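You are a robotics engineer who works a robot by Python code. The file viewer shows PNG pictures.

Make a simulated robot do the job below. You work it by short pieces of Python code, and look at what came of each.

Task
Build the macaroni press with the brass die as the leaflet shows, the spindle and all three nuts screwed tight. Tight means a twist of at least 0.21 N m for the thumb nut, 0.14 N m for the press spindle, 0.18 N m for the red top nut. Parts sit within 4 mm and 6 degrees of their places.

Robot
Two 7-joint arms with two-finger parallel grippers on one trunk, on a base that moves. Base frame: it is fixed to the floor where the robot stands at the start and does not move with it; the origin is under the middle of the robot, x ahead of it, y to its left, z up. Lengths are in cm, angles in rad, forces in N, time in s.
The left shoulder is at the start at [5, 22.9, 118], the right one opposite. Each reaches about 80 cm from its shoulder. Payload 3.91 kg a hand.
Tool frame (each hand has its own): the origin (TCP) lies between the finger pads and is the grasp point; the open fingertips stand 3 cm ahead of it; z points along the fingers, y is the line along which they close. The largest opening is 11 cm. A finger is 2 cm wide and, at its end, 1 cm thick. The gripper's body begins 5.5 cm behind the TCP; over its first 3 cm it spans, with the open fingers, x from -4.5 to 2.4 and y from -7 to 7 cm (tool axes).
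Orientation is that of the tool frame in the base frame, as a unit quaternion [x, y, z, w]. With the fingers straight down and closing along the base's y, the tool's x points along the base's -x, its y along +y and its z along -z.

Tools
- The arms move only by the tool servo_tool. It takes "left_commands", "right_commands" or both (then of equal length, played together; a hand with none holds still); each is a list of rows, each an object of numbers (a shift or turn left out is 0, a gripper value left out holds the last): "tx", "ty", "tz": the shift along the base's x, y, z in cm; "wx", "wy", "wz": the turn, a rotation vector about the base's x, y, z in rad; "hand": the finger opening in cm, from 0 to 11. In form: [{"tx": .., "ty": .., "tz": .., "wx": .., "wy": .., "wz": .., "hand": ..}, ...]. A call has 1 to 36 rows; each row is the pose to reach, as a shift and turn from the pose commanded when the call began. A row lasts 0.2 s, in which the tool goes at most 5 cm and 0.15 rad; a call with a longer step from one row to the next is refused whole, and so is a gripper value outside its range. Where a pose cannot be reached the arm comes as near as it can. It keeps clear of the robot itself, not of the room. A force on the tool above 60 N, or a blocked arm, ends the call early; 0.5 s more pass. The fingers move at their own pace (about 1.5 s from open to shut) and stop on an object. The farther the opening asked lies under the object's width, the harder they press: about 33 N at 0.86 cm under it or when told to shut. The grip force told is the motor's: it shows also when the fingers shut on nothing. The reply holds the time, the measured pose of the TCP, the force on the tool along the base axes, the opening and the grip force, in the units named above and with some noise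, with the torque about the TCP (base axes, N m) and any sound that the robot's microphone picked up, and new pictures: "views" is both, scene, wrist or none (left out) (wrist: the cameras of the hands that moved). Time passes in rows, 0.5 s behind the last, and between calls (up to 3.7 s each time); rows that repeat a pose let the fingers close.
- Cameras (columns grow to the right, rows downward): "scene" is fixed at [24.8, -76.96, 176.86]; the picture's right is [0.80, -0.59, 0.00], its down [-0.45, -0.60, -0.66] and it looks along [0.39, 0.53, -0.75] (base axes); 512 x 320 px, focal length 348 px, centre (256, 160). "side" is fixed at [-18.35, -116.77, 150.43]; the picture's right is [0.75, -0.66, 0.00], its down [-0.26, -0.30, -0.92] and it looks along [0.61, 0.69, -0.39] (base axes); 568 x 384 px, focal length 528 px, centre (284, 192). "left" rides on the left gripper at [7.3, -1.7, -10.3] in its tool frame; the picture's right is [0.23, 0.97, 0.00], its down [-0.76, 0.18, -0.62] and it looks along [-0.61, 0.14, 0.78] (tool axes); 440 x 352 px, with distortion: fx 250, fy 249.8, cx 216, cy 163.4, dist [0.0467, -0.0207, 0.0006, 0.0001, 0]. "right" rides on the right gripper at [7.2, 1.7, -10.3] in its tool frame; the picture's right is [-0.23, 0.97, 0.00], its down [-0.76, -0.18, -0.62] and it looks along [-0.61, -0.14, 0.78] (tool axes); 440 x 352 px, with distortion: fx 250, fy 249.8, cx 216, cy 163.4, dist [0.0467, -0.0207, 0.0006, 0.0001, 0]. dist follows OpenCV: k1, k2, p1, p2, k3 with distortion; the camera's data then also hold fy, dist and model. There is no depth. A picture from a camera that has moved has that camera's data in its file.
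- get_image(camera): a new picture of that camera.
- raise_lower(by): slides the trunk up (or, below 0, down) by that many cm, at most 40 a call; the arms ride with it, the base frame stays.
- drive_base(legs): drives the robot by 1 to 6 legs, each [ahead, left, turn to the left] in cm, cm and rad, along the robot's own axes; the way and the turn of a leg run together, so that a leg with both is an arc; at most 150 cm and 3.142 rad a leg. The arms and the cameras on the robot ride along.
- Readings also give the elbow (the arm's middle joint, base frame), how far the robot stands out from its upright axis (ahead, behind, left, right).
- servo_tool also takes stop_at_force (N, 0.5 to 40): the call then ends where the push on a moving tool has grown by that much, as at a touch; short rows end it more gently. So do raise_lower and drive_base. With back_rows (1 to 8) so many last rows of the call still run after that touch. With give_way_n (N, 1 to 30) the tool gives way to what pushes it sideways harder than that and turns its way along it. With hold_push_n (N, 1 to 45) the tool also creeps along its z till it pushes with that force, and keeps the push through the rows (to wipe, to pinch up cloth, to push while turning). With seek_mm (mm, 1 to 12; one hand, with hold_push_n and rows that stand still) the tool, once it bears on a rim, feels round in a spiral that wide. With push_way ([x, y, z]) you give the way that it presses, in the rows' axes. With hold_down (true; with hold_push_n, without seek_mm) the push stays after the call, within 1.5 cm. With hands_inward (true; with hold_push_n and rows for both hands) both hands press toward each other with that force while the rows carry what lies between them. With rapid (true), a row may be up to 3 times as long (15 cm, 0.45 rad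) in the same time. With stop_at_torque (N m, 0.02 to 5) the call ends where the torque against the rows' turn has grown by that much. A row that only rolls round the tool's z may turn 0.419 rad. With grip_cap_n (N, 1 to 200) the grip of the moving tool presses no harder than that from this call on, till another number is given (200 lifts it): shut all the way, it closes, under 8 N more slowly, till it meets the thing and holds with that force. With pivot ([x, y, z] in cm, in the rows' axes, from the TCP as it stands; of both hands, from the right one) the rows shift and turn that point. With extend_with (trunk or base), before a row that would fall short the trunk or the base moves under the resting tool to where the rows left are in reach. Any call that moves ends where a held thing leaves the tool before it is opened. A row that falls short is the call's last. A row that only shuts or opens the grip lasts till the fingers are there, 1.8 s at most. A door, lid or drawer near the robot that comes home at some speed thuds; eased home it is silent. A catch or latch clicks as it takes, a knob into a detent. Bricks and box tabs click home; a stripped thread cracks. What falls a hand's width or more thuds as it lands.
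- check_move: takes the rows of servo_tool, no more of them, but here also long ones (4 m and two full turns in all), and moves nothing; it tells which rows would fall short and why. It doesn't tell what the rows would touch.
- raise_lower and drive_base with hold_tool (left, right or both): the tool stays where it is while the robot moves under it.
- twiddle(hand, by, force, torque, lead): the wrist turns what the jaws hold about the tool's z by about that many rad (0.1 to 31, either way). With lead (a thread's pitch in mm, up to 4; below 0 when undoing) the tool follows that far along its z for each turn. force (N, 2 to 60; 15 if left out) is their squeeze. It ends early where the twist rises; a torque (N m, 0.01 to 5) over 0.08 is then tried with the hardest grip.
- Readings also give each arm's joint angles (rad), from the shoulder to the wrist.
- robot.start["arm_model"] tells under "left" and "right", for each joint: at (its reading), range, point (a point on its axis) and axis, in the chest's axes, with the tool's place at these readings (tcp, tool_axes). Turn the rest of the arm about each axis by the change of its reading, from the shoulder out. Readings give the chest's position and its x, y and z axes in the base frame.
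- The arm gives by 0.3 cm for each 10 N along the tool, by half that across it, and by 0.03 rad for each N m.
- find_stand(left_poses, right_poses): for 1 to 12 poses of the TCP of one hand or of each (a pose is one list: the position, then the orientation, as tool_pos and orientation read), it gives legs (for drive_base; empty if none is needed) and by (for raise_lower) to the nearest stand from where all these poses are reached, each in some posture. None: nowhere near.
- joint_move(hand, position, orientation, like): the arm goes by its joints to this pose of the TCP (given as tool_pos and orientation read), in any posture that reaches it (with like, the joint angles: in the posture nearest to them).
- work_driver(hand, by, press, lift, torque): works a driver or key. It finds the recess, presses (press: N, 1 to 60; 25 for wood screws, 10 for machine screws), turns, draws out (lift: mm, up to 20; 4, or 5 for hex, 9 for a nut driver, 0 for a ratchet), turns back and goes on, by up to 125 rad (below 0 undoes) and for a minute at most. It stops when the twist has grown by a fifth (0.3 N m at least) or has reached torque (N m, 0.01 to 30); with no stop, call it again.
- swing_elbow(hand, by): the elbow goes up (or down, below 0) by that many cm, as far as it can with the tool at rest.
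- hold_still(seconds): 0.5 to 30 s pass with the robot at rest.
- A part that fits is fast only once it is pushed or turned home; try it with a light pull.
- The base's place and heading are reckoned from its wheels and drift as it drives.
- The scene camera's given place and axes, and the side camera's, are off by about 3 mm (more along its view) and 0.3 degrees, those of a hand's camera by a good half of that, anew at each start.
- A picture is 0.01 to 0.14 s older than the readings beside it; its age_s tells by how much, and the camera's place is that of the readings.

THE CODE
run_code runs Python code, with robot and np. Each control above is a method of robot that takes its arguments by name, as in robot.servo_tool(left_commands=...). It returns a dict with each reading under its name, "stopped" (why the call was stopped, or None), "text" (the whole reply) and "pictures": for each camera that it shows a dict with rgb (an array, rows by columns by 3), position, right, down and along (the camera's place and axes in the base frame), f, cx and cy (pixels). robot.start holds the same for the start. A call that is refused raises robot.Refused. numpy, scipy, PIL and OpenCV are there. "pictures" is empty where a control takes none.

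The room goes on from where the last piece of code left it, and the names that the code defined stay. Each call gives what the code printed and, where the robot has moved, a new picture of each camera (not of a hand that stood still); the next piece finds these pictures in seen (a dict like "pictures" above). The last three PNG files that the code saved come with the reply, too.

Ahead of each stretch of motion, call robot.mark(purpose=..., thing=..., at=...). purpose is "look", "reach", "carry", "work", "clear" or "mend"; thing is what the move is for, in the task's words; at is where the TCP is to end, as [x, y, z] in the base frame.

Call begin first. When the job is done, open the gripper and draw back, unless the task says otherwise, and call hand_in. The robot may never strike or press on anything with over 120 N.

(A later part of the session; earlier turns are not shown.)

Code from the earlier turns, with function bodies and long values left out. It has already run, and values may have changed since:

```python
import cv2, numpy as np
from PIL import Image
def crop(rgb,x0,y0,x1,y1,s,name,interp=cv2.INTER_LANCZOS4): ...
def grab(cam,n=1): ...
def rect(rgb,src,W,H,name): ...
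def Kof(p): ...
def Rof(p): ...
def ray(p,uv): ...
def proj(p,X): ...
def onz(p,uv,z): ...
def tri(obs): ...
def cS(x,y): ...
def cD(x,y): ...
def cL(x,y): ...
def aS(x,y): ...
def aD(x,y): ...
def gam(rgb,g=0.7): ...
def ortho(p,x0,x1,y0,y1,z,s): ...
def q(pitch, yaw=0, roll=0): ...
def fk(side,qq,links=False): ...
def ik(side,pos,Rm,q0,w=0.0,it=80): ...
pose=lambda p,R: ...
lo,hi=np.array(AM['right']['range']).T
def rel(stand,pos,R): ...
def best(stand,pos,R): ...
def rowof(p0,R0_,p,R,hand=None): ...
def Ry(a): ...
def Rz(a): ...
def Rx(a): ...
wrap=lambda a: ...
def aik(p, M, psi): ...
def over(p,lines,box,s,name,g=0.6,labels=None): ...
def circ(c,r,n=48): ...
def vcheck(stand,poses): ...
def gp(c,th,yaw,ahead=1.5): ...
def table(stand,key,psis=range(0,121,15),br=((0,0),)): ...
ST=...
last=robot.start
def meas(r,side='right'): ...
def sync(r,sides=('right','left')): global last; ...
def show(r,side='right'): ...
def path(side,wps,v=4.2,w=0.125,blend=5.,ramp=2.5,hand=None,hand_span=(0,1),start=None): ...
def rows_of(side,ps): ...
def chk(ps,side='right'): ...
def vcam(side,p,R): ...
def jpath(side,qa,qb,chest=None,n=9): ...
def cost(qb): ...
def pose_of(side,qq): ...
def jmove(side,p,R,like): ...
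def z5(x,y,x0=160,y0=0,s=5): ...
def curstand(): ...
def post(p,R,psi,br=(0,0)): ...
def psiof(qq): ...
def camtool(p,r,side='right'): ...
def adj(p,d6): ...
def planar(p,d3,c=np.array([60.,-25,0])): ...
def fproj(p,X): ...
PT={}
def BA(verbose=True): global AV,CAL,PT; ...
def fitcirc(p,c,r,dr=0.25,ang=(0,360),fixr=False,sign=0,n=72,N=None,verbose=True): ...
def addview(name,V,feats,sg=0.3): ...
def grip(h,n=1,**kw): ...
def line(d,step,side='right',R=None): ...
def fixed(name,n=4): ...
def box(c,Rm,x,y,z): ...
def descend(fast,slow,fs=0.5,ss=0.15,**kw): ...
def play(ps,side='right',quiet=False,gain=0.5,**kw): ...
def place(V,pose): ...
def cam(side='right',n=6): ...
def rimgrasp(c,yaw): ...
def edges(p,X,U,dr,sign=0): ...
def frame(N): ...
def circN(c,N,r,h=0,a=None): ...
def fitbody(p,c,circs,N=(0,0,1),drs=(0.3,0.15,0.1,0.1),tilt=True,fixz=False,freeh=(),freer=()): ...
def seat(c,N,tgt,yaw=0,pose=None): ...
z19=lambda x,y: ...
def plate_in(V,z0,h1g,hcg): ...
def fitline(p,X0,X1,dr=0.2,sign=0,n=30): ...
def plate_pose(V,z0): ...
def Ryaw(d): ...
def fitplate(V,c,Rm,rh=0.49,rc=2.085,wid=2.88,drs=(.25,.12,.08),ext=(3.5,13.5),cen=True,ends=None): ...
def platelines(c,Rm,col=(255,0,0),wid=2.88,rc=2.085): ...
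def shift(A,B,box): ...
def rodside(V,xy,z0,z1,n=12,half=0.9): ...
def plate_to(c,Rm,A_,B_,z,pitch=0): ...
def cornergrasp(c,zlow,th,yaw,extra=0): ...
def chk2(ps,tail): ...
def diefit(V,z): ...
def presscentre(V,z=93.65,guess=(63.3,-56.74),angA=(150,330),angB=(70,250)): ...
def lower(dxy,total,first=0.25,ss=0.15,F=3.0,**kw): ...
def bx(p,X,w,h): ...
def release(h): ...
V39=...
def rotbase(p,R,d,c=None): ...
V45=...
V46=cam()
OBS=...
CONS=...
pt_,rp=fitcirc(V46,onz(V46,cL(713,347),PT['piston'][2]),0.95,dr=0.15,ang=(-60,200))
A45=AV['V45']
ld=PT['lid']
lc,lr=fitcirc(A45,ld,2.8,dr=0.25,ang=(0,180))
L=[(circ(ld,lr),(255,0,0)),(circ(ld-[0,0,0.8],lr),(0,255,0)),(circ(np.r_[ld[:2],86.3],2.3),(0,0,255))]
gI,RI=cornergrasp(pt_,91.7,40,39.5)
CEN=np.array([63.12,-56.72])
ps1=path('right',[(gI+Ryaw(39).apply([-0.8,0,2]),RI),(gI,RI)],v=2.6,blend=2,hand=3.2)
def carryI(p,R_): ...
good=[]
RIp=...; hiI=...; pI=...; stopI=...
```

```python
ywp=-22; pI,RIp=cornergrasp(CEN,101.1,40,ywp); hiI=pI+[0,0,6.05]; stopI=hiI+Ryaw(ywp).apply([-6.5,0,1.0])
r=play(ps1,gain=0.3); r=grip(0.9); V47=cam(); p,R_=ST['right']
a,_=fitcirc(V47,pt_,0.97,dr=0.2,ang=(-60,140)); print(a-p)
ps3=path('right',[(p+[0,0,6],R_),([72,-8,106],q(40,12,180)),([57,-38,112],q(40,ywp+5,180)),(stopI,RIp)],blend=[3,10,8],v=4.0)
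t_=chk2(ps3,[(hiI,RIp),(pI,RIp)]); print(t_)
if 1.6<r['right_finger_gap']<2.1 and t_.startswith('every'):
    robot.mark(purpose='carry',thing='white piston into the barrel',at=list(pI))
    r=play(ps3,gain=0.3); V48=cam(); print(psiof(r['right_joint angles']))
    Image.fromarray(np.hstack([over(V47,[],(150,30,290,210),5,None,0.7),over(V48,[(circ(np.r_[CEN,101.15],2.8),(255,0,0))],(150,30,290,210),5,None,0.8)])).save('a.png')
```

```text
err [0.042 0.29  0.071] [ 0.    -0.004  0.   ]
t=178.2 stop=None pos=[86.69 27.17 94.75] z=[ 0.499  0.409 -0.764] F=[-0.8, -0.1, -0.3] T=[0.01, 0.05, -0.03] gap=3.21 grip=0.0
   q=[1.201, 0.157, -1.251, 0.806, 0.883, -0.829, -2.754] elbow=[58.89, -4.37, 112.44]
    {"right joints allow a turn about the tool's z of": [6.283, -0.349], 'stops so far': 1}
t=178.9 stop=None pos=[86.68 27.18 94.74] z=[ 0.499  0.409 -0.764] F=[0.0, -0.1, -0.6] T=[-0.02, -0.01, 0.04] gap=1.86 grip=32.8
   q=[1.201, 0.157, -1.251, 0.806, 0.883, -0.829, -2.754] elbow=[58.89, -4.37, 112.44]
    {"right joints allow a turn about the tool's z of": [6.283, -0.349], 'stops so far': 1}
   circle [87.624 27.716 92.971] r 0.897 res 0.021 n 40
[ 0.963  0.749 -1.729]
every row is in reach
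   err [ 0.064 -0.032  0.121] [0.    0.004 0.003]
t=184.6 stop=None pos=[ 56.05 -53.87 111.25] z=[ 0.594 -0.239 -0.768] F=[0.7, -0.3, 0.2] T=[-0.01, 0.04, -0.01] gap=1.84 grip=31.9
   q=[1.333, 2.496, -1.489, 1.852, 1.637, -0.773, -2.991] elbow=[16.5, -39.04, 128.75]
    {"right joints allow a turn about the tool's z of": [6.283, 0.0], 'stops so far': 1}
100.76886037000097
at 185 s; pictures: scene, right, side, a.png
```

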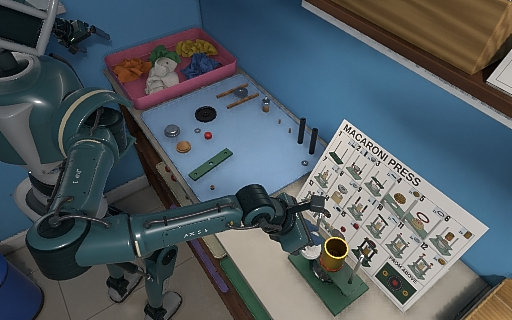

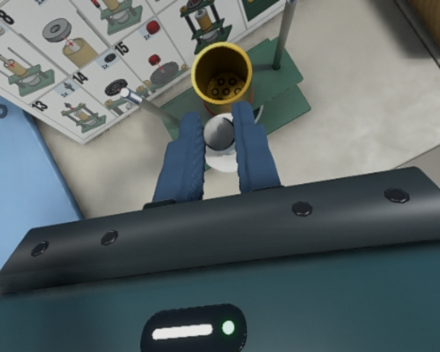

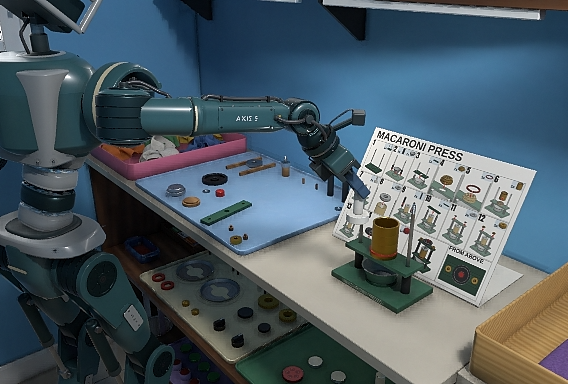

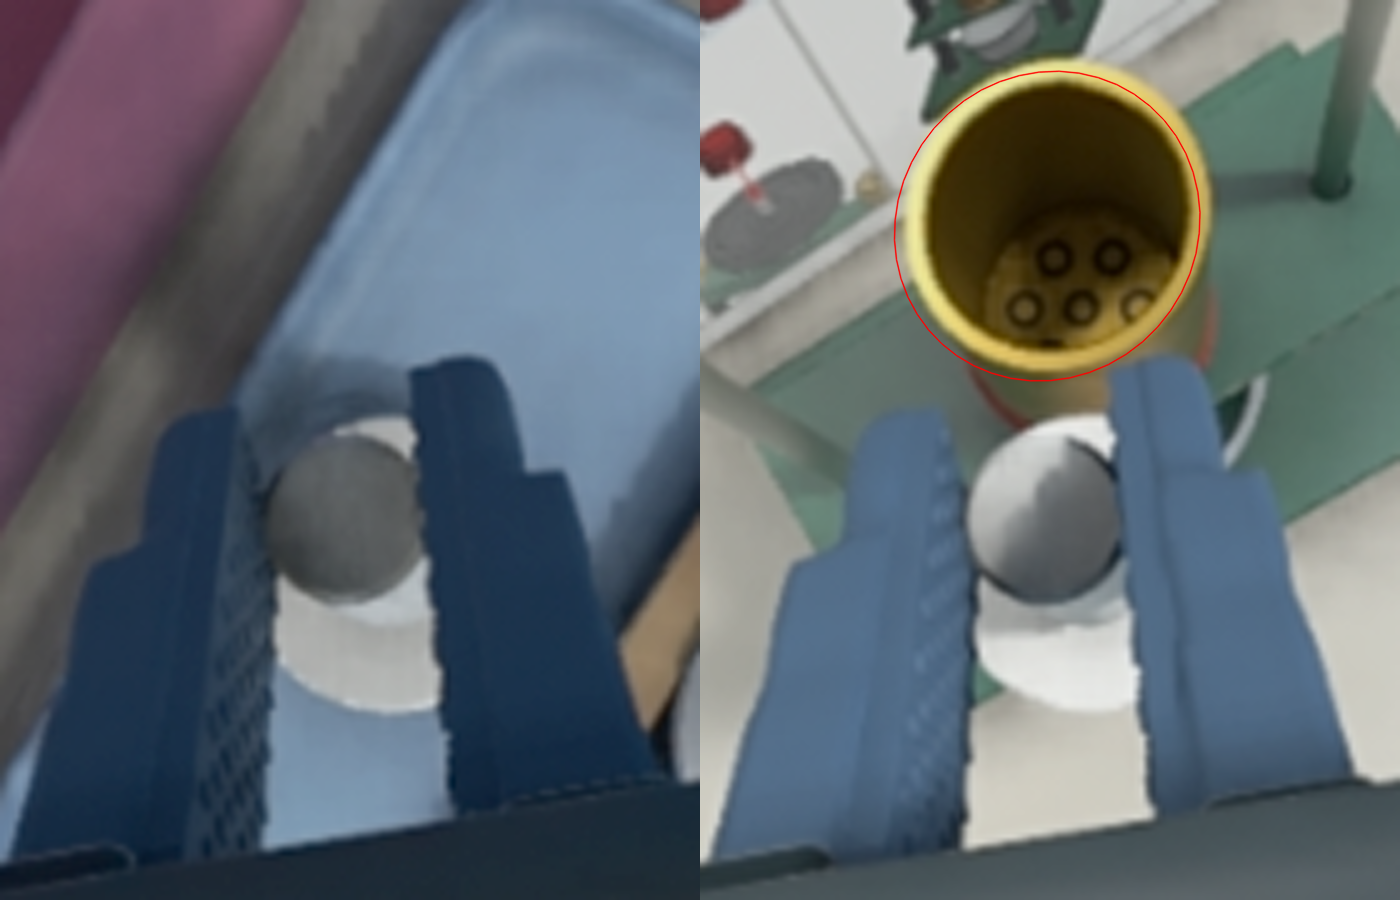

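```python
c1,r1=fitcirc(V48,[63.3,-56.9,101.15],2.8,dr=0.3)
c2,r2=fitcirc(V48,c1,2.42,dr=0.15)
im=over(V48,[(circ(c1,r1),(255,0,0)),(circ(c2,r2),(0,255,0))],(0,0,440,352),3,'a.png')
print(CEN, V48['position'])
```

```text
circle [ 63.186 -56.971 101.15 ] r 2.795 res 0.01 n 72
   circle [ 63.153 -56.967 101.15 ] r 2.447 res 0.01 n 72
[ 63.12 -56.72] [ 54.42  -54.857 123.675]
at 185 s; pictures: a.png
```

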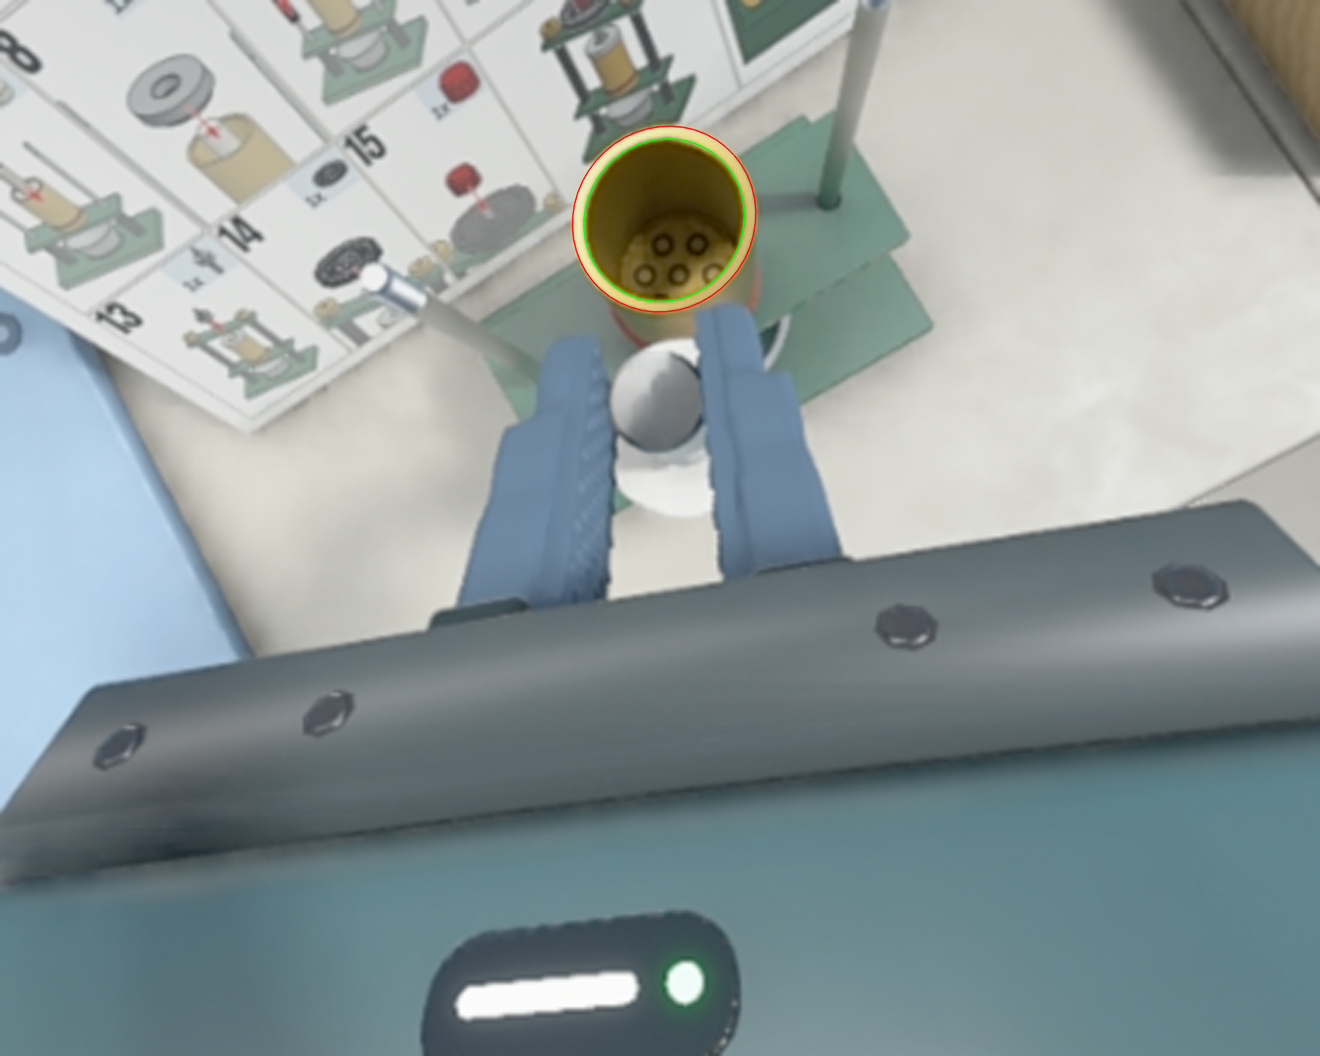

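```python
p,R_=ST['right']; h=Ryaw(-22).apply([1,0,0])
st=p+1.2*h-[0,0,1.73]
cs,rs=fitcirc(V48,st,0.95,dr=0.25,ang=[(-80,40),(100,220)])
for zt in (103.0,103.5,104.0):
    cd,rd=fitcirc(V48,[st[0],st[1],zt],2.32,dr=0.35,ang=[(-40,15),(130,190)])
cd,rd=fitcirc(V48,[st[0],st[1],103.7],2.32,dr=0.35,ang=[(-40,15),(130,190)])
im=over(V48,[(circ(cs,rs),(255,0,0)),(circ(cd,rd),(0,255,0)),(circ(np.r_[st[:2],103.7],2.32),(0,0,255))],(180,90,270,190),9,'a.png',g=1.2)
print(st)
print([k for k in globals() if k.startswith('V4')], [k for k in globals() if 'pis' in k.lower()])
```

```text
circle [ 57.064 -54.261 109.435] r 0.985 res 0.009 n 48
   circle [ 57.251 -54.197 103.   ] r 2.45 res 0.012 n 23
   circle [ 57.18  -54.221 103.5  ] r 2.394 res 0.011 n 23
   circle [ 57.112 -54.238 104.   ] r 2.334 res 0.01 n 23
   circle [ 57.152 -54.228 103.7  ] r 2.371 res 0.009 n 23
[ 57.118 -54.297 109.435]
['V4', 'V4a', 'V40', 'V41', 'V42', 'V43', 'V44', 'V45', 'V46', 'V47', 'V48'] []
at 185 s; pictures: a.png
```

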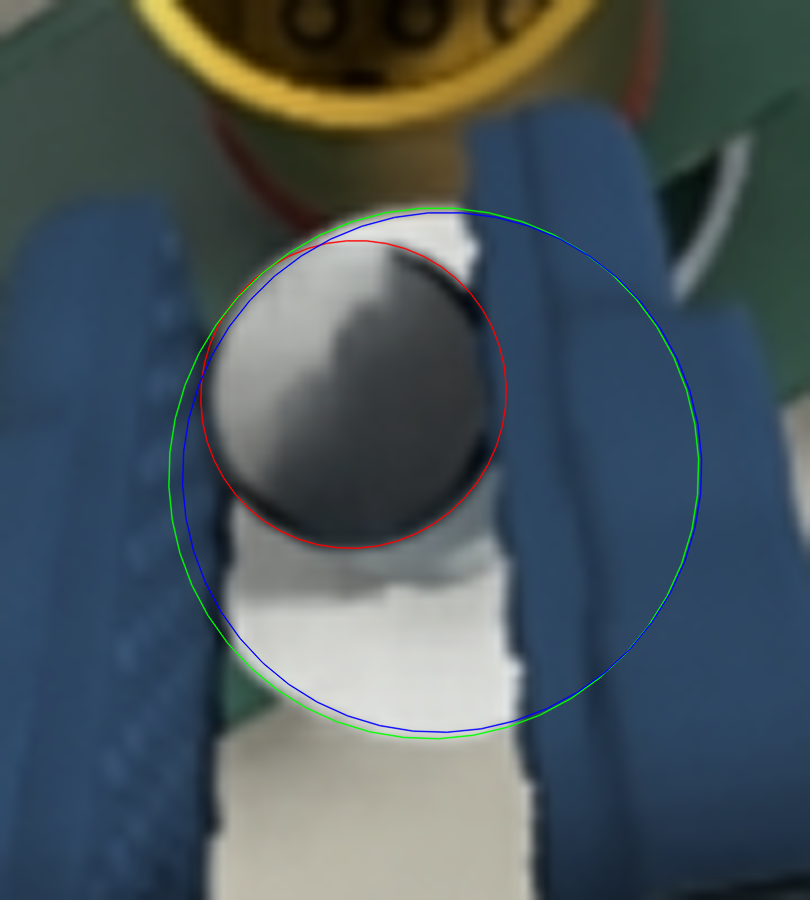

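```python
p,R_=ST['right']
hiI=p+[6.08,-2.72,0]; hiI[2]=110.1; pI=hiI.copy(); pI[2]=104.08
ps=path('right',[(hiI+[-1.0,0.45,0.6],R_),(hiI,R_)],v=2.5,blend=1.5)
print(len(ps),chk2(ps,[(pI,R_)]))
robot.mark(purpose='carry',thing='white piston into the barrel',at=[float(a) for a in pI])
r=play(ps); V49=cam()
c1,r1=fitcirc(V49,[63.17,-56.97,101.15],2.8,dr=0.2,ang=[(-50,20),(130,190)])
p,R_=ST['right']; st=p+1.17*h-[0,0,1.73]
cs,rs=fitcirc(V49,st,0.98,dr=0.25,ang=[(-80,40),(100,220)])
cd,rd=fitcirc(V49,np.r_[st[:2],p[2]-7.17],2.33,dr=0.15,ang=[(-40,15),(130,190)])
im=over(V49,[(circ(cs,rs),(255,0,0)),(circ(cd,rd),(0,255,0)),(circ(c1,r1),(0,0,255))],(180,90,270,190),9,'a.png',g=1.0)
```

```text
6 every row is in reach
   err [ 0.065  0.087 -0.04 ] [ 0.001  0.002 -0.   ]
t=186.3 stop=None pos=[ 62.15 -56.48 110.06] z=[ 0.593 -0.24  -0.768] F=[0.1, 0.4, -0.3] T=[-0.03, 0.01, 0.01] gap=1.84 grip=32.3
   q=[1.319, 2.283, -1.491, 1.635, 1.634, -0.763, -2.997] elbow=[22.85, -41.77, 127.82]
    {"right joints allow a turn about the tool's z of": [6.283, 0.0], 'stops so far': 1}
   circle [ 63.168 -57.028 101.15 ] r 2.747 res 0.02 n 26
   circle [ 63.157 -56.942 108.35 ] r 0.976 res 0.009 n 48
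   circle [ 63.172 -56.93  102.91 ] r 2.342 res 0.013 n 23
at 186 s; pictures: scene, right, side, a.png
```

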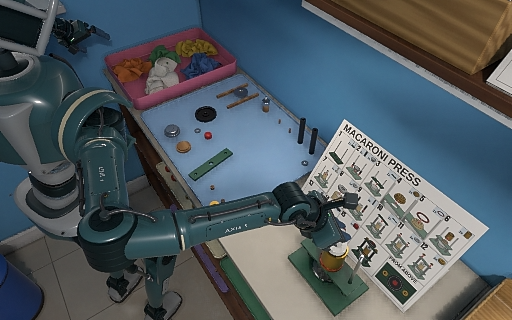

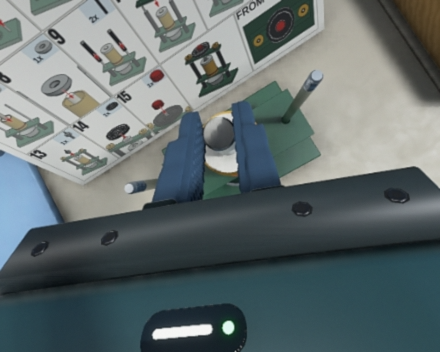

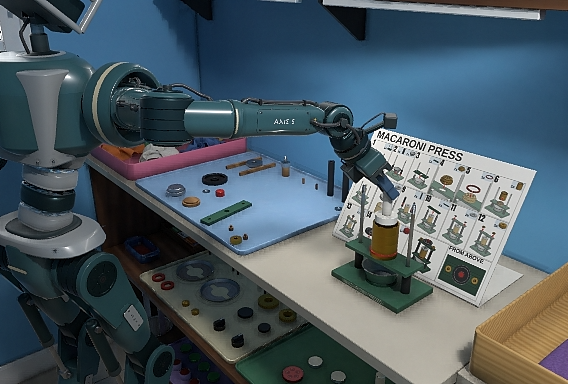

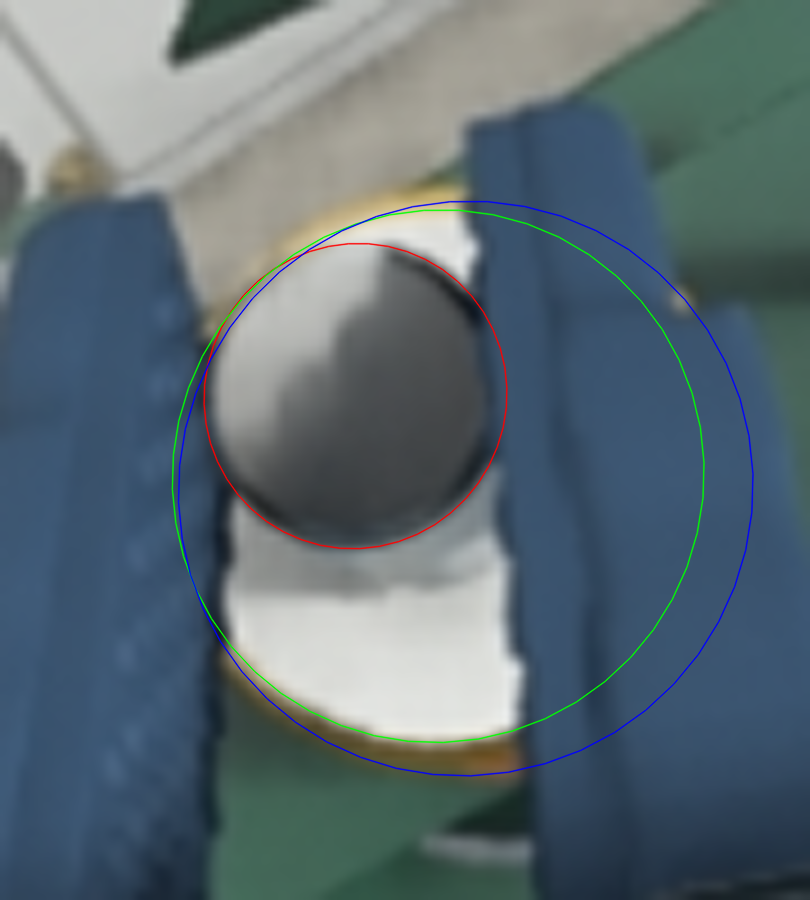

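```python
from scipy.ndimage import map_coordinates
def prof(V,c,a,r0,r1,n=21):
    U=np.array([np.cos(np.radians(a)),np.sin(np.radians(a)),0]); t=np.linspace(r0,r1,n); uv=proj(V,np.array(c)+t[:,None]*U)
    return t,np.stack([map_coordinates(V['rgb'][...,k].astype(float),[uv[:,1],uv[:,0]],order=3) for k in range(3)],-1)
c0=[63.17,-56.97,101.15]
for a in (-15,0,10,150,165,180):
    t,v=prof(V49,c0,a,2.3,3.3,21); print(a,(v[:,0]-v[:,2]).round(0).astype(int))
print(t)
im=over(V49,[(circ(c0,2.795),(255,0,0)),(circ([63.2,-50.3,107.6],.3),(0,255,0))],(180,90,270,190),9,'a.png',g=1.0)
for V in (V48,V49):
    for nm,cc in (('A',[63.45,-50.4,107.6]),('B',[62.95,-63.6,107.6])):
        print(nm,proj(V,cc))
crop(V49['rgb'],110,165,160,215,10,'b.png');crop(V49['rgb'],290,50,340,100,10,'c.png')
```

```text
-15 [-4 -4 -4 -2  0  3  9 18 32 47 60 64 59 47 34 25 19 15 14 13 13]
0 [ 2  2  1  2  2  2  4 10 20 33 45 51 50 42 32 23 18 15 14 13 13]
10 [ 2  2  2  3  3  3  3  4  8 14 20 26 29 27 23 20 17 15 15 14 14]
150 [ 11  20  32  45  56  60  57  48  32  14   0  -9 -15 -17 -17 -16 -15 -14 -13 -12 -12]
165 [-26 -28 -30 -32 -33 -33 -33 -34 -35 -36 -38 -39 -40 -40 -40 -40 -41 -42 -42 -40 -39]
180 [-44 -43 -42 -41 -41 -41 -42 -42 -42 -42 -42 -43 -42 -43 -43 -43 -43 -43 -43 -44 -44]
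[2.3  2.35 2.4  2.45 2.5  2.55 2.6  2.65 2.7  2.75 2.8  2.85 2.9  2.95 3.   3.05 3.1  3.15 3.2  3.25 3.3 ]
A [125.427  89.364]
B [300.07  -26.492]
A [131.126 187.478]
B [321.139  73.96 ]
at 186 s; pictures: a.png, b.png, c.png
```

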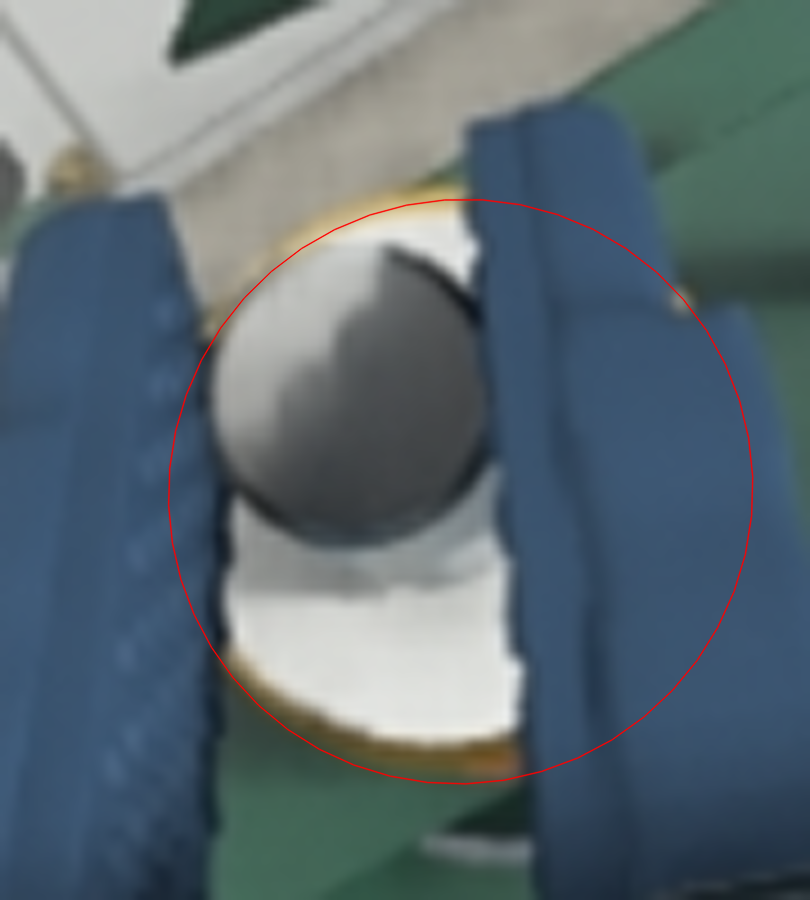

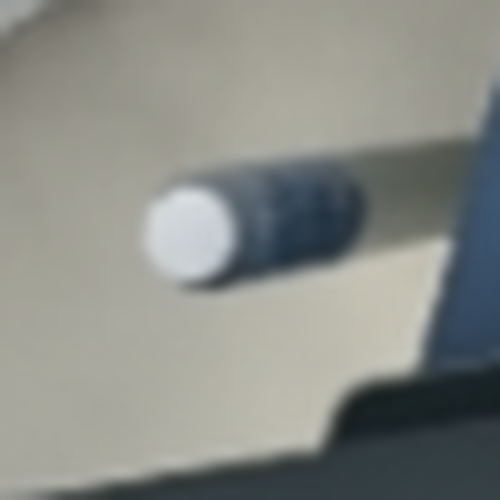

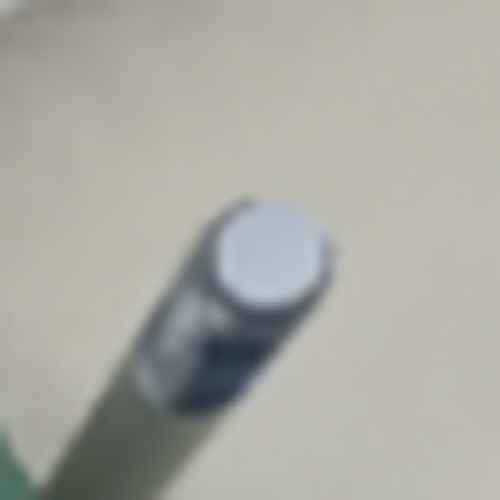

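```python
ua=z5(189,234,110,165,10); ub=z5(270,253,290,50,10)
for z in (107.3,107.6,107.9):
    a=onz(V49,ua,z); b=onz(V49,ub,z); print(z,a,b,(a+b)/2,np.linalg.norm(a-b))
print(V49['position'])
# joint fit of the barrel's height from both views
for z in (100.8,101.15,101.5):
    c,r_=fitcirc(V48,[63.2,-56.97,z],2.8,dr=0.3)
```

```text
107.3 [ 63.577 -50.086 107.3  ] [ 63.101 -63.49  107.3  ] [ 63.339 -56.788 107.3  ] 13.41223877014853
107.6 [ 63.518 -50.232 107.6  ] [ 63.051 -63.373 107.6  ] [ 63.284 -56.803 107.6  ] 13.149100888280575
107.9 [ 63.458 -50.379 107.9  ] [ 63.001 -63.256 107.9  ] [ 63.23  -56.817 107.9  ] 12.885963006412615
[ 60.548 -57.538 122.591]
   circle [ 63.322 -57.003 100.8  ] r 2.837 res 0.01 n 72
   circle [ 63.186 -56.97  101.15 ] r 2.795 res 0.01 n 72
   circle [ 63.05  -56.938 101.5  ] r 2.751 res 0.01 n 72
at 186 s; pictures: none, as the robot has not moved
```

```python
p,R_=ST['right']
zs=[0.2,0.4,0.6,0.8,1.0,1.25,1.6,2.0,2.45,2.9,3.35,3.8,4.25,4.7,5.1,5.45,5.7,5.9,6.05,6.2,6.35]
r=play([(p+[0.1,-0.07,-z],R_,None) for z in zs],stop_at_force=4.5,gain=0)
print(p, ST['right'][0])
```

```text
t=191.2 stop=stopped in row 21 (right hand): the force on the tool changed by as much as was asked; the commanded pose now lies on the row's line, as far along as the tool got pos=[ 62.13 -56.57 104.03] z=[ 0.595 -0.238 -0.767] F=[-0.2, -0.1, 1.8] T=[0.04, -0.07, 0.02] gap=1.84 grip=32.2
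   q=[1.356, 2.244, -1.679, 1.618, 1.585, -0.599, -2.972] elbow=[23.45, -42.21, 126.52]
    {"right joints allow a turn about the tool's z of": [6.283, 0.0], 'stops so far': 1, 'stopped in row 21 (right hand)': "the force on the tool changed by as much as was asked; the commanded pose now lies on the row's line, as far along as the tool got"}
[ 62.118 -56.524 110.08 ] [ 62.13 -56.57 104.03]
at 191 s; pictures: scene, right, side
```

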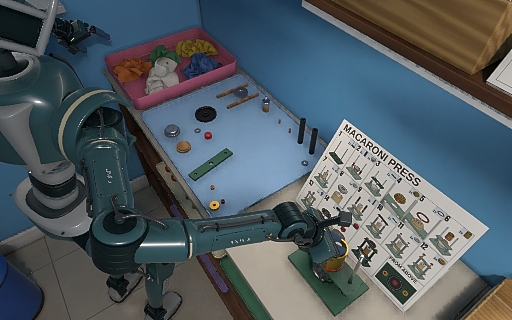

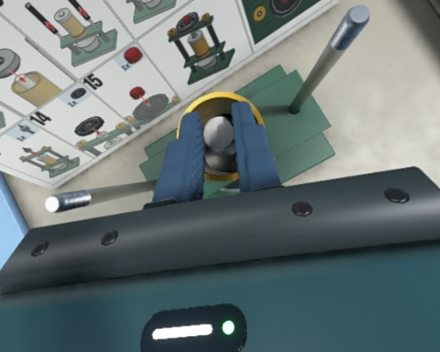

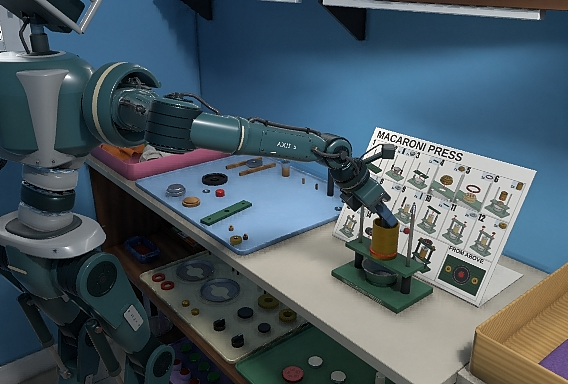

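```python
LID=np.array([88.75,20.1,87.87])
p,R_=ST['right']; z_=R_.as_matrix()[:,2]
for yaw in (50,57):
    gL,RL=cornergrasp(LID,87.12,40,yaw); zl=RL.as_matrix()[:,2]
    pre=gL-3.0*zl+[0,0,3.5]-Ryaw(yaw).apply([2.5,0,0])
    wps=[(p+[-0.6,0.25,2.0],R_),(p+[-5,2,7.5],R_),(np.array([62,-28,111.]),q(40,5,180)),(np.array([76,2,104.]),q(40,yaw-15,180)),(pre,RL)]
    ps=path('right',wps,blend=[2,4,10,8],hand=7.2,hand_span=(0.3,1))
    print(yaw,gL,pre,len(ps),chk2(ps,[(gL,RL),(gL+[0,0,6],RL)]))
table(curstand(),{'lid':(gL,RL),'pre':(pre,RL),'now':(p,R_)})
print(psiof(np.array(last['right_joint angles'])))
```

```text
50 [87.982 19.185 90.099] [85.136 15.793 95.897] 24 right hand would fall short: row 25, 26 (row 25: joint 7 at its end (1 is at the shoulder); short by 1.7 cm and 0.0 rad; another posture of the arm re
57 [88.099 19.098 90.099] [85.688 15.384 95.897] 24 right hand would fall short: row 23, 24, 25, 26 (row 23: joint 7 at its end (1 is at the shoulder); short by 1.3 cm and 0.035 rad; another posture of 
(17.83, 7.45, np.float64(21.088521039655852), 123.12) sh [ 31. -12. 123.] psi: [0, 15, 30, 45, 60, 75, 90, 105, 120]
lid     s0+ 0.1 0.3 0.5 0.7 0.7 0.7 0.7 0.7 0.4
pre     s0+ 0.1 0.3 0.5 0.7 0.8 1.0 1.0 0.7 0.4
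now     s0+ 0.2 0.4 0.5 0.5 0.2 j1  j1  j1  j1 
106.65479201287042
at 191 s; pictures: scene, side
```

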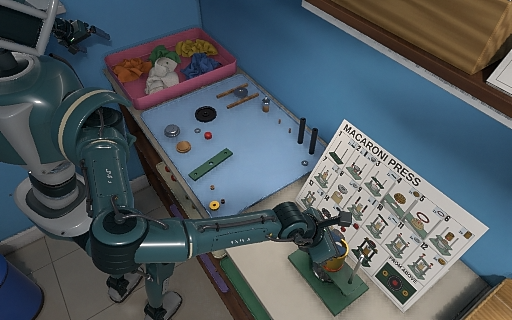

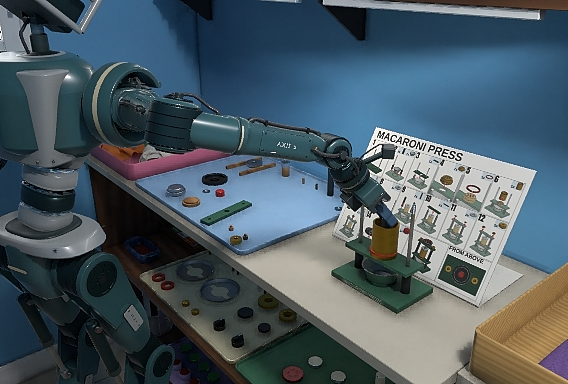

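```python
print(lo,hi)
ALL=((0,0),(0,1),(1,0),(1,1))
table(curstand(),{'lid':(gL,RL),'pre':(pre,RL),'now':(p,R_),'up':wps[1],'mid':wps[2]},psis=range(0,151,15),br=ALL)
for k,(pp,RR) in {'lid':(gL,RL),'now':(p,R_),'mid':wps[2]}.items():
    for psi in (30,60,90,106,120):
        print(k,psi,[ (b,post(pp,RR,psi,b).round(2)) for b in ((0,0),(1,0))])
```

```text
[-1.152 -0.401 -2.566  0.035 -2.862 -2.007 -3.002] [2.967 2.566 2.566 2.513 2.862 2.007 3.002]
(17.83, 7.45, np.float64(21.088521039655852), 123.12) sh [ 31. -12. 123.] psi: [0, 15, 30, 45, 60, 75, 90, 105, 120, 135, 150]
lid     s0+ 0.1 0.3 0.5 0.7 0.7 0.7 0.7 0.7 0.4 0.2 j3  | s0- 0.4 0.5 0.4 0.3 0.2 0.2 0.2 0.2 0.3 0.1 j5  | s1+ j2  j1  j1  j1  j1  j1  j1  j1  j1  j1  j2  | s1- j2  j1  j1  j1  j1  j1  j1  j1  j1  j1  j2 
pre     s0+ 0.1 0.3 0.5 0.7 0.8 1.0 1.0 0.7 0.4 0.1 j3  | s0- 0.4 0.3 0.2 0.1 j7  j7  j7  j7  j7  0.1 j5  | s1+ j1  j1  j1  j1  j1  j1  j1  j1  j1  j1  j2  | s1- j1  j1  j1  j1  j1  j1  j1  j1  j1  j1  j2 
now     s0+ 0.2 0.4 0.5 0.5 0.2 j1  j1  j1  j1  j1  j1  | s0- 0.3 0.2 0.1 j7  j7  j7  j1  j1  j1  j1  j1  | s1+ j1  j1  0.2 0.2 0.2 0.3 0.3 0.3 0.3 0.3 0.3 | s1- j1  j1  0.1 j7  j7  j7  j7  j7  j7  j7  j5 
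up      s0+ j6  0.1 0.3 0.3 0.1 j1  j1  j1  j1  j1  j1  | s0- j6  0.1 j7  j7  j7  j1  j1  j1  j1  j1  j1  | s1+ j1  0.1 0.2 0.2 0.2 0.1 0.1 0.1 0.1 0.1 0.1 | s1- j1  0.1 j7  j7  j7  j7  j7  j7  j7  0.1 j5 
mid     s0+ j6  j6  0.1 0.1 0.1 j1  j1  j1  j1  j1  j1  | s0- j6  j7  j7  0.1 0.1 j1  j1  j1  j1  j1  j1  | s1+ j1  j1  0.1 0.1 0.1 0.1 0.1 0.1 0.1 0.1 j5  | s1- j1  j1  j7  0.1 0.1 0.1 0.1 0.1 0.1 0.1 j2 
lid 30 [((0, 0), array([ 0.91,  0.17, -0.51,  0.78, -2.33,  0.96, -0.5 ])), ((1, 0), array([-2.23,  2.97,  2.64,  0.78, -2.33,  0.96, -0.5 ]))]
lid 60 [((0, 0), array([ 1.05,  0.31, -1.03,  0.78, -1.94,  0.79, -0.36])), ((1, 0), array([-2.09,  2.83,  2.12,  0.78, -1.94,  0.79, -0.36]))]
lid 90 [((0, 0), array([ 1.25,  0.36, -1.58,  0.78, -1.49,  0.59, -0.32])), ((1, 0), array([-1.89,  2.78,  1.56,  0.78, -1.49,  0.59, -0.32]))]
lid 106 [((0, 0), array([ 1.36,  0.35, -1.88,  0.78, -1.19,  0.49, -0.37])), ((1, 0), array([-1.78,  2.8 ,  1.27,  0.78, -1.19,  0.49, -0.37]))]
lid 120 [((0, 0), array([ 1.45,  0.31, -2.13,  0.78, -0.86,  0.41, -0.48])), ((1, 0), array([-1.69,  2.83,  1.01,  0.78, -0.86,  0.41, -0.48]))]
now 30 [((0, 0), array([-0.4 ,  0.73,  1.39,  1.62, -2.33,  1.49, -0.21])), ((1, 0), array([ 2.74,  2.41, -1.75,  1.62, -2.33,  1.49, -0.21]))]
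now 60 [((0, 0), array([-0.91,  0.8 ,  1.37,  1.62, -2.02,  1.18,  0.01])), ((1, 0), array([ 2.23,  2.34, -1.77,  1.62, -2.02,  1.18,  0.01]))]
now 90 [((0, 0), array([-1.46,  0.87,  1.42,  1.62, -1.74,  0.81,  0.15])), ((1, 0), array([ 1.68,  2.27, -1.73,  1.62, -1.74,  0.81,  0.15]))]
now 106 [((0, 0), array([-1.77,  0.9 ,  1.46,  1.62, -1.57,  0.61,  0.17])), ((1, 0), array([ 1.37,  2.25, -1.68,  1.62, -1.57,  0.61,  0.17]))]
now 120 [((0, 0), array([-2.05,  0.91,  1.51,  1.62, -1.37,  0.43,  0.14])), ((1, 0), array([ 1.09,  2.23, -1.63,  1.62, -1.37,  0.43,  0.14]))]
mid 30 [((0, 0), array([-0.25,  0.68,  1.1 ,  2.41, -2.12,  1.9 ,  0.16])), ((1, 0), array([ 2.89,  2.47, -2.04,  2.41, -2.12,  1.9 ,  0.16]))]
mid 60 [((0, 0), array([-0.88,  0.85,  1.33,  2.41, -1.93,  1.45,  0.37])), ((1, 0), array([ 2.26,  2.29, -1.81,  2.41, -1.93,  1.45,  0.37]))]
mid 90 [((0, 0), array([-1.63,  0.88,  1.7 ,  2.41, -1.81,  0.98,  0.53])), ((1, 0), array([ 1.51,  2.26, -1.44,  2.41, -1.81,  0.98,  0.53]))]
mid 106 [((0, 0), array([-2.01,  0.82,  1.88,  2.41, -1.77,  0.72,  0.6 ])), ((1, 0), array([ 1.13,  2.32, -1.26,  2.41, -1.77,  0.72,  0.6 ]))]
mid 120 [((0, 0), array([-2.31,  0.74,  1.99,  2.41, -1.75,  0.49,  0.68])), ((1, 0), array([ 0.84,  2.4 , -1.15,  2.41, -1.75,  0.49,  0.68]))]
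at 191 s; pictures: none, as the robot has not moved
```

```python
gL,RL=cornergrasp(LID,87.12,40,57); zl=RL.as_matrix()[:,2]
pre=gL-3.0*zl+[0,0,3.5]-Ryaw(57).apply([2.5,0,0])
up=p+[-5,2,7.5]
qa=post(up,R_,104,(1,1)); print(qa)
for psi in (75,95):
    qb=post(pre,RL,psi,(0,0)); print(qb); jpath('right',qa,qb,n=11)
print(last['left_tool_pos'],last['left_elbow'])
```

```text
[ 1.267  2.464 -1.476  1.806  1.696 -0.73  -3.012]
[ 1.153  0.583 -1.248  1.185 -1.859  0.82  -0.097]
  tcp [ 57. -55. 112.] z [ 0.6  -0.24 -0.77] x [ 0.71 -0.29  0.64] wrist [ 46. -50. 126.] elbow [ 18. -40. 130.]
  tcp [ 66. -55. 113.] z [ 0.71 -0.34 -0.62] x [ 0.6  -0.17  0.78] wrist [ 52. -49. 125.] elbow [ 23. -42. 129.]
  tcp [ 74. -52. 115.] z [ 0.84 -0.3  -0.45] x [ 0.46 -0.04  0.89] wrist [ 58. -46. 123.] elbow [ 29. -43. 128.]
  tcp [ 82. -45. 116.] z [ 0.95 -0.14 -0.29] x [0.3  0.05 0.95] wrist [ 64. -42. 121.] elbow [ 34. -43. 126.]
  tcp [ 88. -35. 116.] z [ 0.98  0.1  -0.18] x [0.17 0.09 0.98] wrist [ 69. -37. 120.] elbow [ 40. -42. 124.]
  tcp [ 91. -25. 115.] z [ 0.92  0.37 -0.16] x [0.12 0.11 0.99] wrist [ 74. -32. 118.] elbow [ 45. -40. 122.]
  tcp [ 92. -14. 112.] z [ 0.78  0.59 -0.21] x [0.15 0.15 0.98] wrist [ 77. -25. 116.] elbow [ 50. -37. 120.]
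  tcp [ 91.  -4. 108.] z [ 0.6   0.73 -0.33] x [0.22 0.25 0.94] wrist [ 79. -18. 114.] elbow [ 53. -33. 118.]
  tcp [ 89.   4. 103.] z [ 0.45  0.75 -0.49] x [0.29 0.39 0.87] wrist [ 80. -11. 113.] elbow [ 56. -28. 116.]
  tcp [87. 10. 99.] z [ 0.36  0.68 -0.64] x [0.36 0.54 0.76] wrist [ 80.  -3. 111.] elbow [ 58. -23. 114.]
  tcp [86. 15. 96.] z [ 0.35  0.54 -0.77] x [0.42 0.64 0.64] wrist [ 79.   5. 110.] elbow [ 60. -18. 113.]
[ 1.383  0.604 -1.67   1.185 -1.607  0.625 -0.048]
  tcp [ 57. -55. 112.] z [ 0.6  -0.24 -0.77] x [ 0.71 -0.29  0.64] wrist [ 46. -50. 126.] elbow [ 18. -40. 130.]
  tcp [ 65. -55. 111.] z [ 0.68 -0.32 -0.66] x [ 0.62 -0.23  0.75] wrist [ 52. -49. 124.] elbow [ 23. -42. 129.]
  tcp [ 73. -52. 111.] z [ 0.79 -0.31 -0.52] x [ 0.51 -0.14  0.85] wrist [ 58. -46. 121.] elbow [ 28. -43. 127.]
  tcp [ 81. -46. 112.] z [ 0.9  -0.19 -0.39] x [ 0.38 -0.07  0.92] wrist [ 63. -43. 119.] elbow [ 34. -43. 125.]
  tcp [ 87. -38. 111.] z [ 0.96  0.01 -0.29] x [ 0.29 -0.02  0.96] wrist [ 68. -38. 117.] elbow [ 39. -42. 124.]
  tcp [ 91. -27. 110.] z [ 0.93  0.26 -0.25] x [0.25 0.01 0.97] wrist [ 73. -32. 115.] elbow [ 45. -40. 122.]
  tcp [ 92. -16. 108.] z [ 0.83  0.49 -0.27] x [0.28 0.06 0.96] wrist [ 76. -26. 113.] elbow [ 49. -37. 121.]
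  tcp [ 91.  -6. 105.] z [ 0.66  0.66 -0.36] x [0.34 0.17 0.93] wrist [ 79. -19. 112.] elbow [ 54. -33. 120.]
  tcp [ 90.   3. 102.] z [ 0.49  0.71 -0.5 ] x [0.39 0.33 0.86] wrist [ 80. -11. 111.] elbow [ 57. -28. 119.]
  tcp [87. 10. 98.] z [ 0.37  0.66 -0.65] x [0.42 0.5  0.76] wrist [ 80.  -3. 111.] elbow [ 59. -23. 118.]
  tcp [86. 15. 96.] z [ 0.35  0.54 -0.77] x [0.42 0.64 0.64] wrist [ 79.   5. 110.] elbow [ 61. -18. 118.]
[46.52, 56.35, 108.39] [14.16, 50.61, 99.62]
at 191 s; pictures: none, as the robot has not moved
```

```python
M_=(np.array([66,-14,109.]),q(42,18,180))
wps=[(p+[-0.6,0.25,2.0],R_),(p+[-4.5,2,7.5],R_),M_]
ps=path('right',wps,blend=[2,5],hand=7.2,hand_span=(0.4,1))
print(len(ps),chk2(ps,[]))
print([ (a.round(1),) for a,b,c in ps[:8]])
for psi in (90,105):
    qa=post(*M_,psi,(0,1)); print(qa,post(*M_,psi,(1,1)))
qa=[x for x in (post(*M_,100,(0,1)),post(*M_,100,(1,1))) if x[2]<0][0]
qb=post(pre,RL,80,(0,0)); print(qa,qb); jpath('right',qa,qb,n=9)
```

```text
15 every row is in reach
[(array([ 61.9, -56.5, 104.8]),), (array([ 60.9, -56. , 106.9]),), (array([ 58.9, -54.9, 109.8]),), (array([ 58.4, -51.5, 111.2]),), (array([ 59.1, -47.6, 111.1]),), (array([ 59.9, -43.8, 110.9]),), (array([ 60.6, -39.9, 110.6]),), (array([ 61.4, -36.1, 110.4]),)]
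[-1.571  1.332  1.571  2.47   1.038 -1.041 -2.279] [ 1.571  1.809 -1.571  2.47   1.038 -1.041 -2.279]
[-2.406  1.24   2.28   2.47   1.018 -0.826 -2.118] [ 0.736  1.902 -0.861  2.47   1.018 -0.826 -2.118]
[ 0.955  1.854 -1.038  2.47   1.03  -0.897 -2.175] [ 1.209  0.595 -1.352  1.185 -1.8    0.772 -0.079]
  tcp [ 66. -14. 109.] z [ 0.64  0.21 -0.74] x [0.71 0.23 0.67] wrist [ 54. -18. 123.] elbow [ 37. -42. 128.]
  tcp [ 74. -11. 113.] z [ 0.81  0.34 -0.48] x [0.5  0.05 0.86] wrist [ 59. -17. 122.] elbow [ 41. -41. 125.]
  tcp [ 79.  -7. 116.] z [ 0.84  0.48 -0.24] x [ 0.32 -0.09  0.94] wrist [ 63. -16. 120.] elbow [ 44. -40. 122.]
  tcp [ 82.  -2. 117.] z [ 0.77  0.63 -0.07] x [ 0.22 -0.15  0.96] wrist [ 67. -14. 118.] elbow [ 48. -38. 120.]
  tcp [ 83.   3. 116.] z [ 0.63  0.77 -0.03] x [ 0.2  -0.12  0.97] wrist [ 71. -12. 116.] elbow [ 51. -35. 118.]
  tcp [ 83.   8. 112.] z [ 0.48  0.87 -0.12] x [0.23 0.01 0.97] wrist [ 74.  -8. 115.] elbow [ 54. -31. 116.]
  tcp [ 83.  13. 107.] z [ 0.36  0.88 -0.32] x [0.28 0.22 0.93] wrist [ 76.  -4. 113.] elbow [ 57. -27. 115.]
  tcp [ 84.  15. 101.] z [ 0.31  0.77 -0.56] x [0.34 0.46 0.82] wrist [ 78.   0. 111.] elbow [ 59. -23. 114.]
  tcp [86. 15. 96.] z [ 0.35  0.54 -0.77] x [0.42 0.64 0.64] wrist [ 79.   5. 110.] elbow [ 60. -18. 114.]
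at 191 s; pictures: scene, side
```

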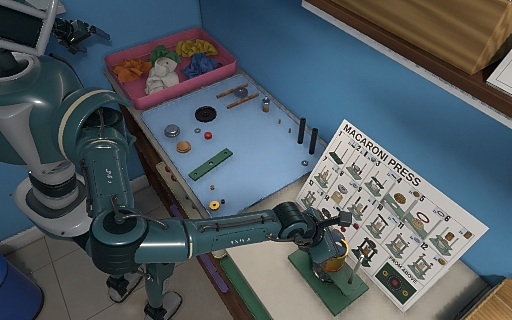

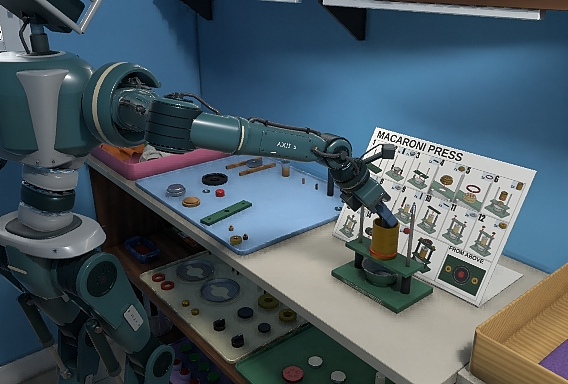

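```python
robot.mark(purpose='clear',thing='white piston',at=[float(a) for a in p+[-4.5,2,8]])
r=release(2.6)
p,R_=ST['right']
M_=(np.array([68,-12,108.]),q(42,20,180))
wps=[(p+[-0.5,0.2,2.5],R_),(p+[-4.3,2,8.2],R_),M_]
ps=path('right',wps,blend=[2,5],hand=7.0,hand_span=(0.45,1))
t=chk2(ps,[]); print(t)
assert 'every row' in t
robot.mark(purpose='reach',thing='steel lid',at=[float(a) for a in gL])
r=play(ps)
qa=np.array(last['right_joint angles']); jpath('right',qa,qb,n=7)
```

```text
t=191.8 stop=None pos=[ 62.07 -56.6  104.  ] z=[ 0.595 -0.238 -0.767] F=[-0.3, 2.2, 1.1] T=[0.05, -0.03, 0.01] gap=2.61 grip=0.1
   q=[1.358, 2.246, -1.682, 1.618, 1.588, -0.597, -2.976] elbow=[23.45, -42.21, 126.52]
    {"right joints allow a turn about the tool's z of": [6.283, 0.0], 'stops so far': 1}
every row is in reach
   err [-0.07 -0.16  0.06] [-0.001 -0.003 -0.003]
t=195.3 stop=None pos=[ 67.93 -12.16 108.06] z=[ 0.631  0.226 -0.742] F=[-0.5, -0.6, 0.7] T=[-0.02, -0.01, 0.03] gap=7.03 grip=0.0
   q=[1.194, 1.714, -1.255, 2.409, 0.997, -0.981, -2.22] elbow=[39.81, -41.76, 124.52]
    {"right joints allow a turn about the tool's z of": [5.236, -0.698], 'stops so far': 1}
  tcp [ 68. -12. 108.] z [ 0.63  0.23 -0.74] x [0.7  0.25 0.67] wrist [ 56. -16. 122.] elbow [ 40. -42. 124.]
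  tcp [ 78.  -7. 113.] z [ 0.84  0.39 -0.39] x [0.41 0.02 0.91] wrist [ 62. -15. 121.] elbow [ 45. -40. 122.]
  tcp [ 82.  -1. 117.] z [ 0.81  0.58 -0.1 ] x [ 0.2  -0.11  0.97] wrist [ 67. -12. 119.] elbow [ 49. -37. 120.]
  tcp [ 83.   6. 117.] z [ 0.63  0.78 -0.01] x [ 0.14 -0.1   0.98] wrist [ 71.  -9. 117.] elbow [ 53. -33. 118.]
  tcp [ 83.  12. 111.] z [ 0.43  0.89 -0.16] x [0.19 0.09 0.98] wrist [ 75.  -5. 115.] elbow [ 56. -28. 116.]
  tcp [ 84.  16. 103.] z [ 0.32  0.82 -0.47] x [0.28 0.39 0.88] wrist [ 77.   0. 112.] elbow [ 59. -23. 115.]
  tcp [86. 15. 96.] z [ 0.35  0.54 -0.77] x [0.42 0.64 0.64] wrist [ 79.   5. 110.] elbow [ 60. -18. 114.]
at 195 s; pictures: scene, right, side
```

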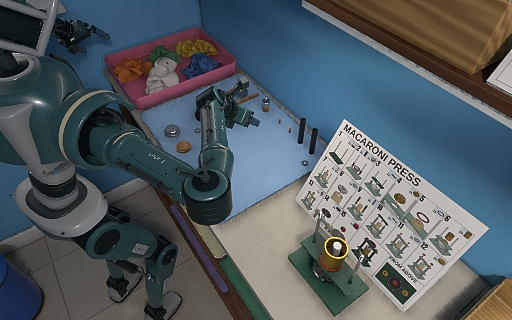

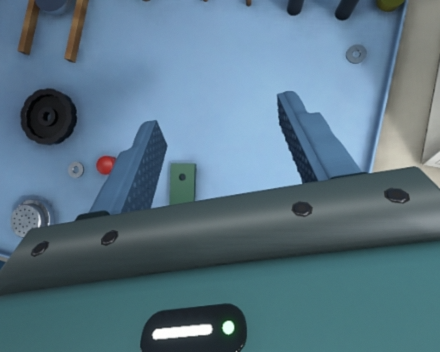

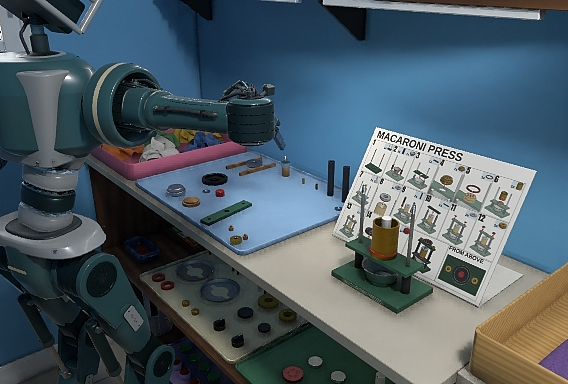

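```python
V50=cam()
r=jmove('right',pre,RL,qb); V51=cam()
cl,rl=fitcirc(V51,LID,2.95,dr=0.4,ang=[(-10,130)])
ch,rh=fitcirc(V51,LID,1.05,dr=0.4)
im=over(V51,[(circ(cl,rl),(255,0,0)),(circ(ch,rh),(0,255,0))],(0,0,440,240),3,'a.png',g=0.8)
```

```text
err [ 0.022 -0.004 -0.047] [ 0.005 -0.004  0.003]
t=199.3 stop=None pos=[85.71 15.38 95.85] z=[ 0.351  0.544 -0.762] F=[0.6, -0.3, 0.1] T=[0.03, 0.0, -0.02] gap=7.03 grip=0.0
   q=[1.196, 0.597, -1.333, 1.187, -1.806, 0.773, -0.089] elbow=[59.97, -17.71, 114.03]
    {'stops so far': 1}
   circle [88.732 20.044 87.87 ] r 2.947 res 0.011 n 28
   circle [88.725 20.017 87.87 ] r 1.07 res 0.014 n 72
at 199 s; pictures: scene, right, side, a.png
```

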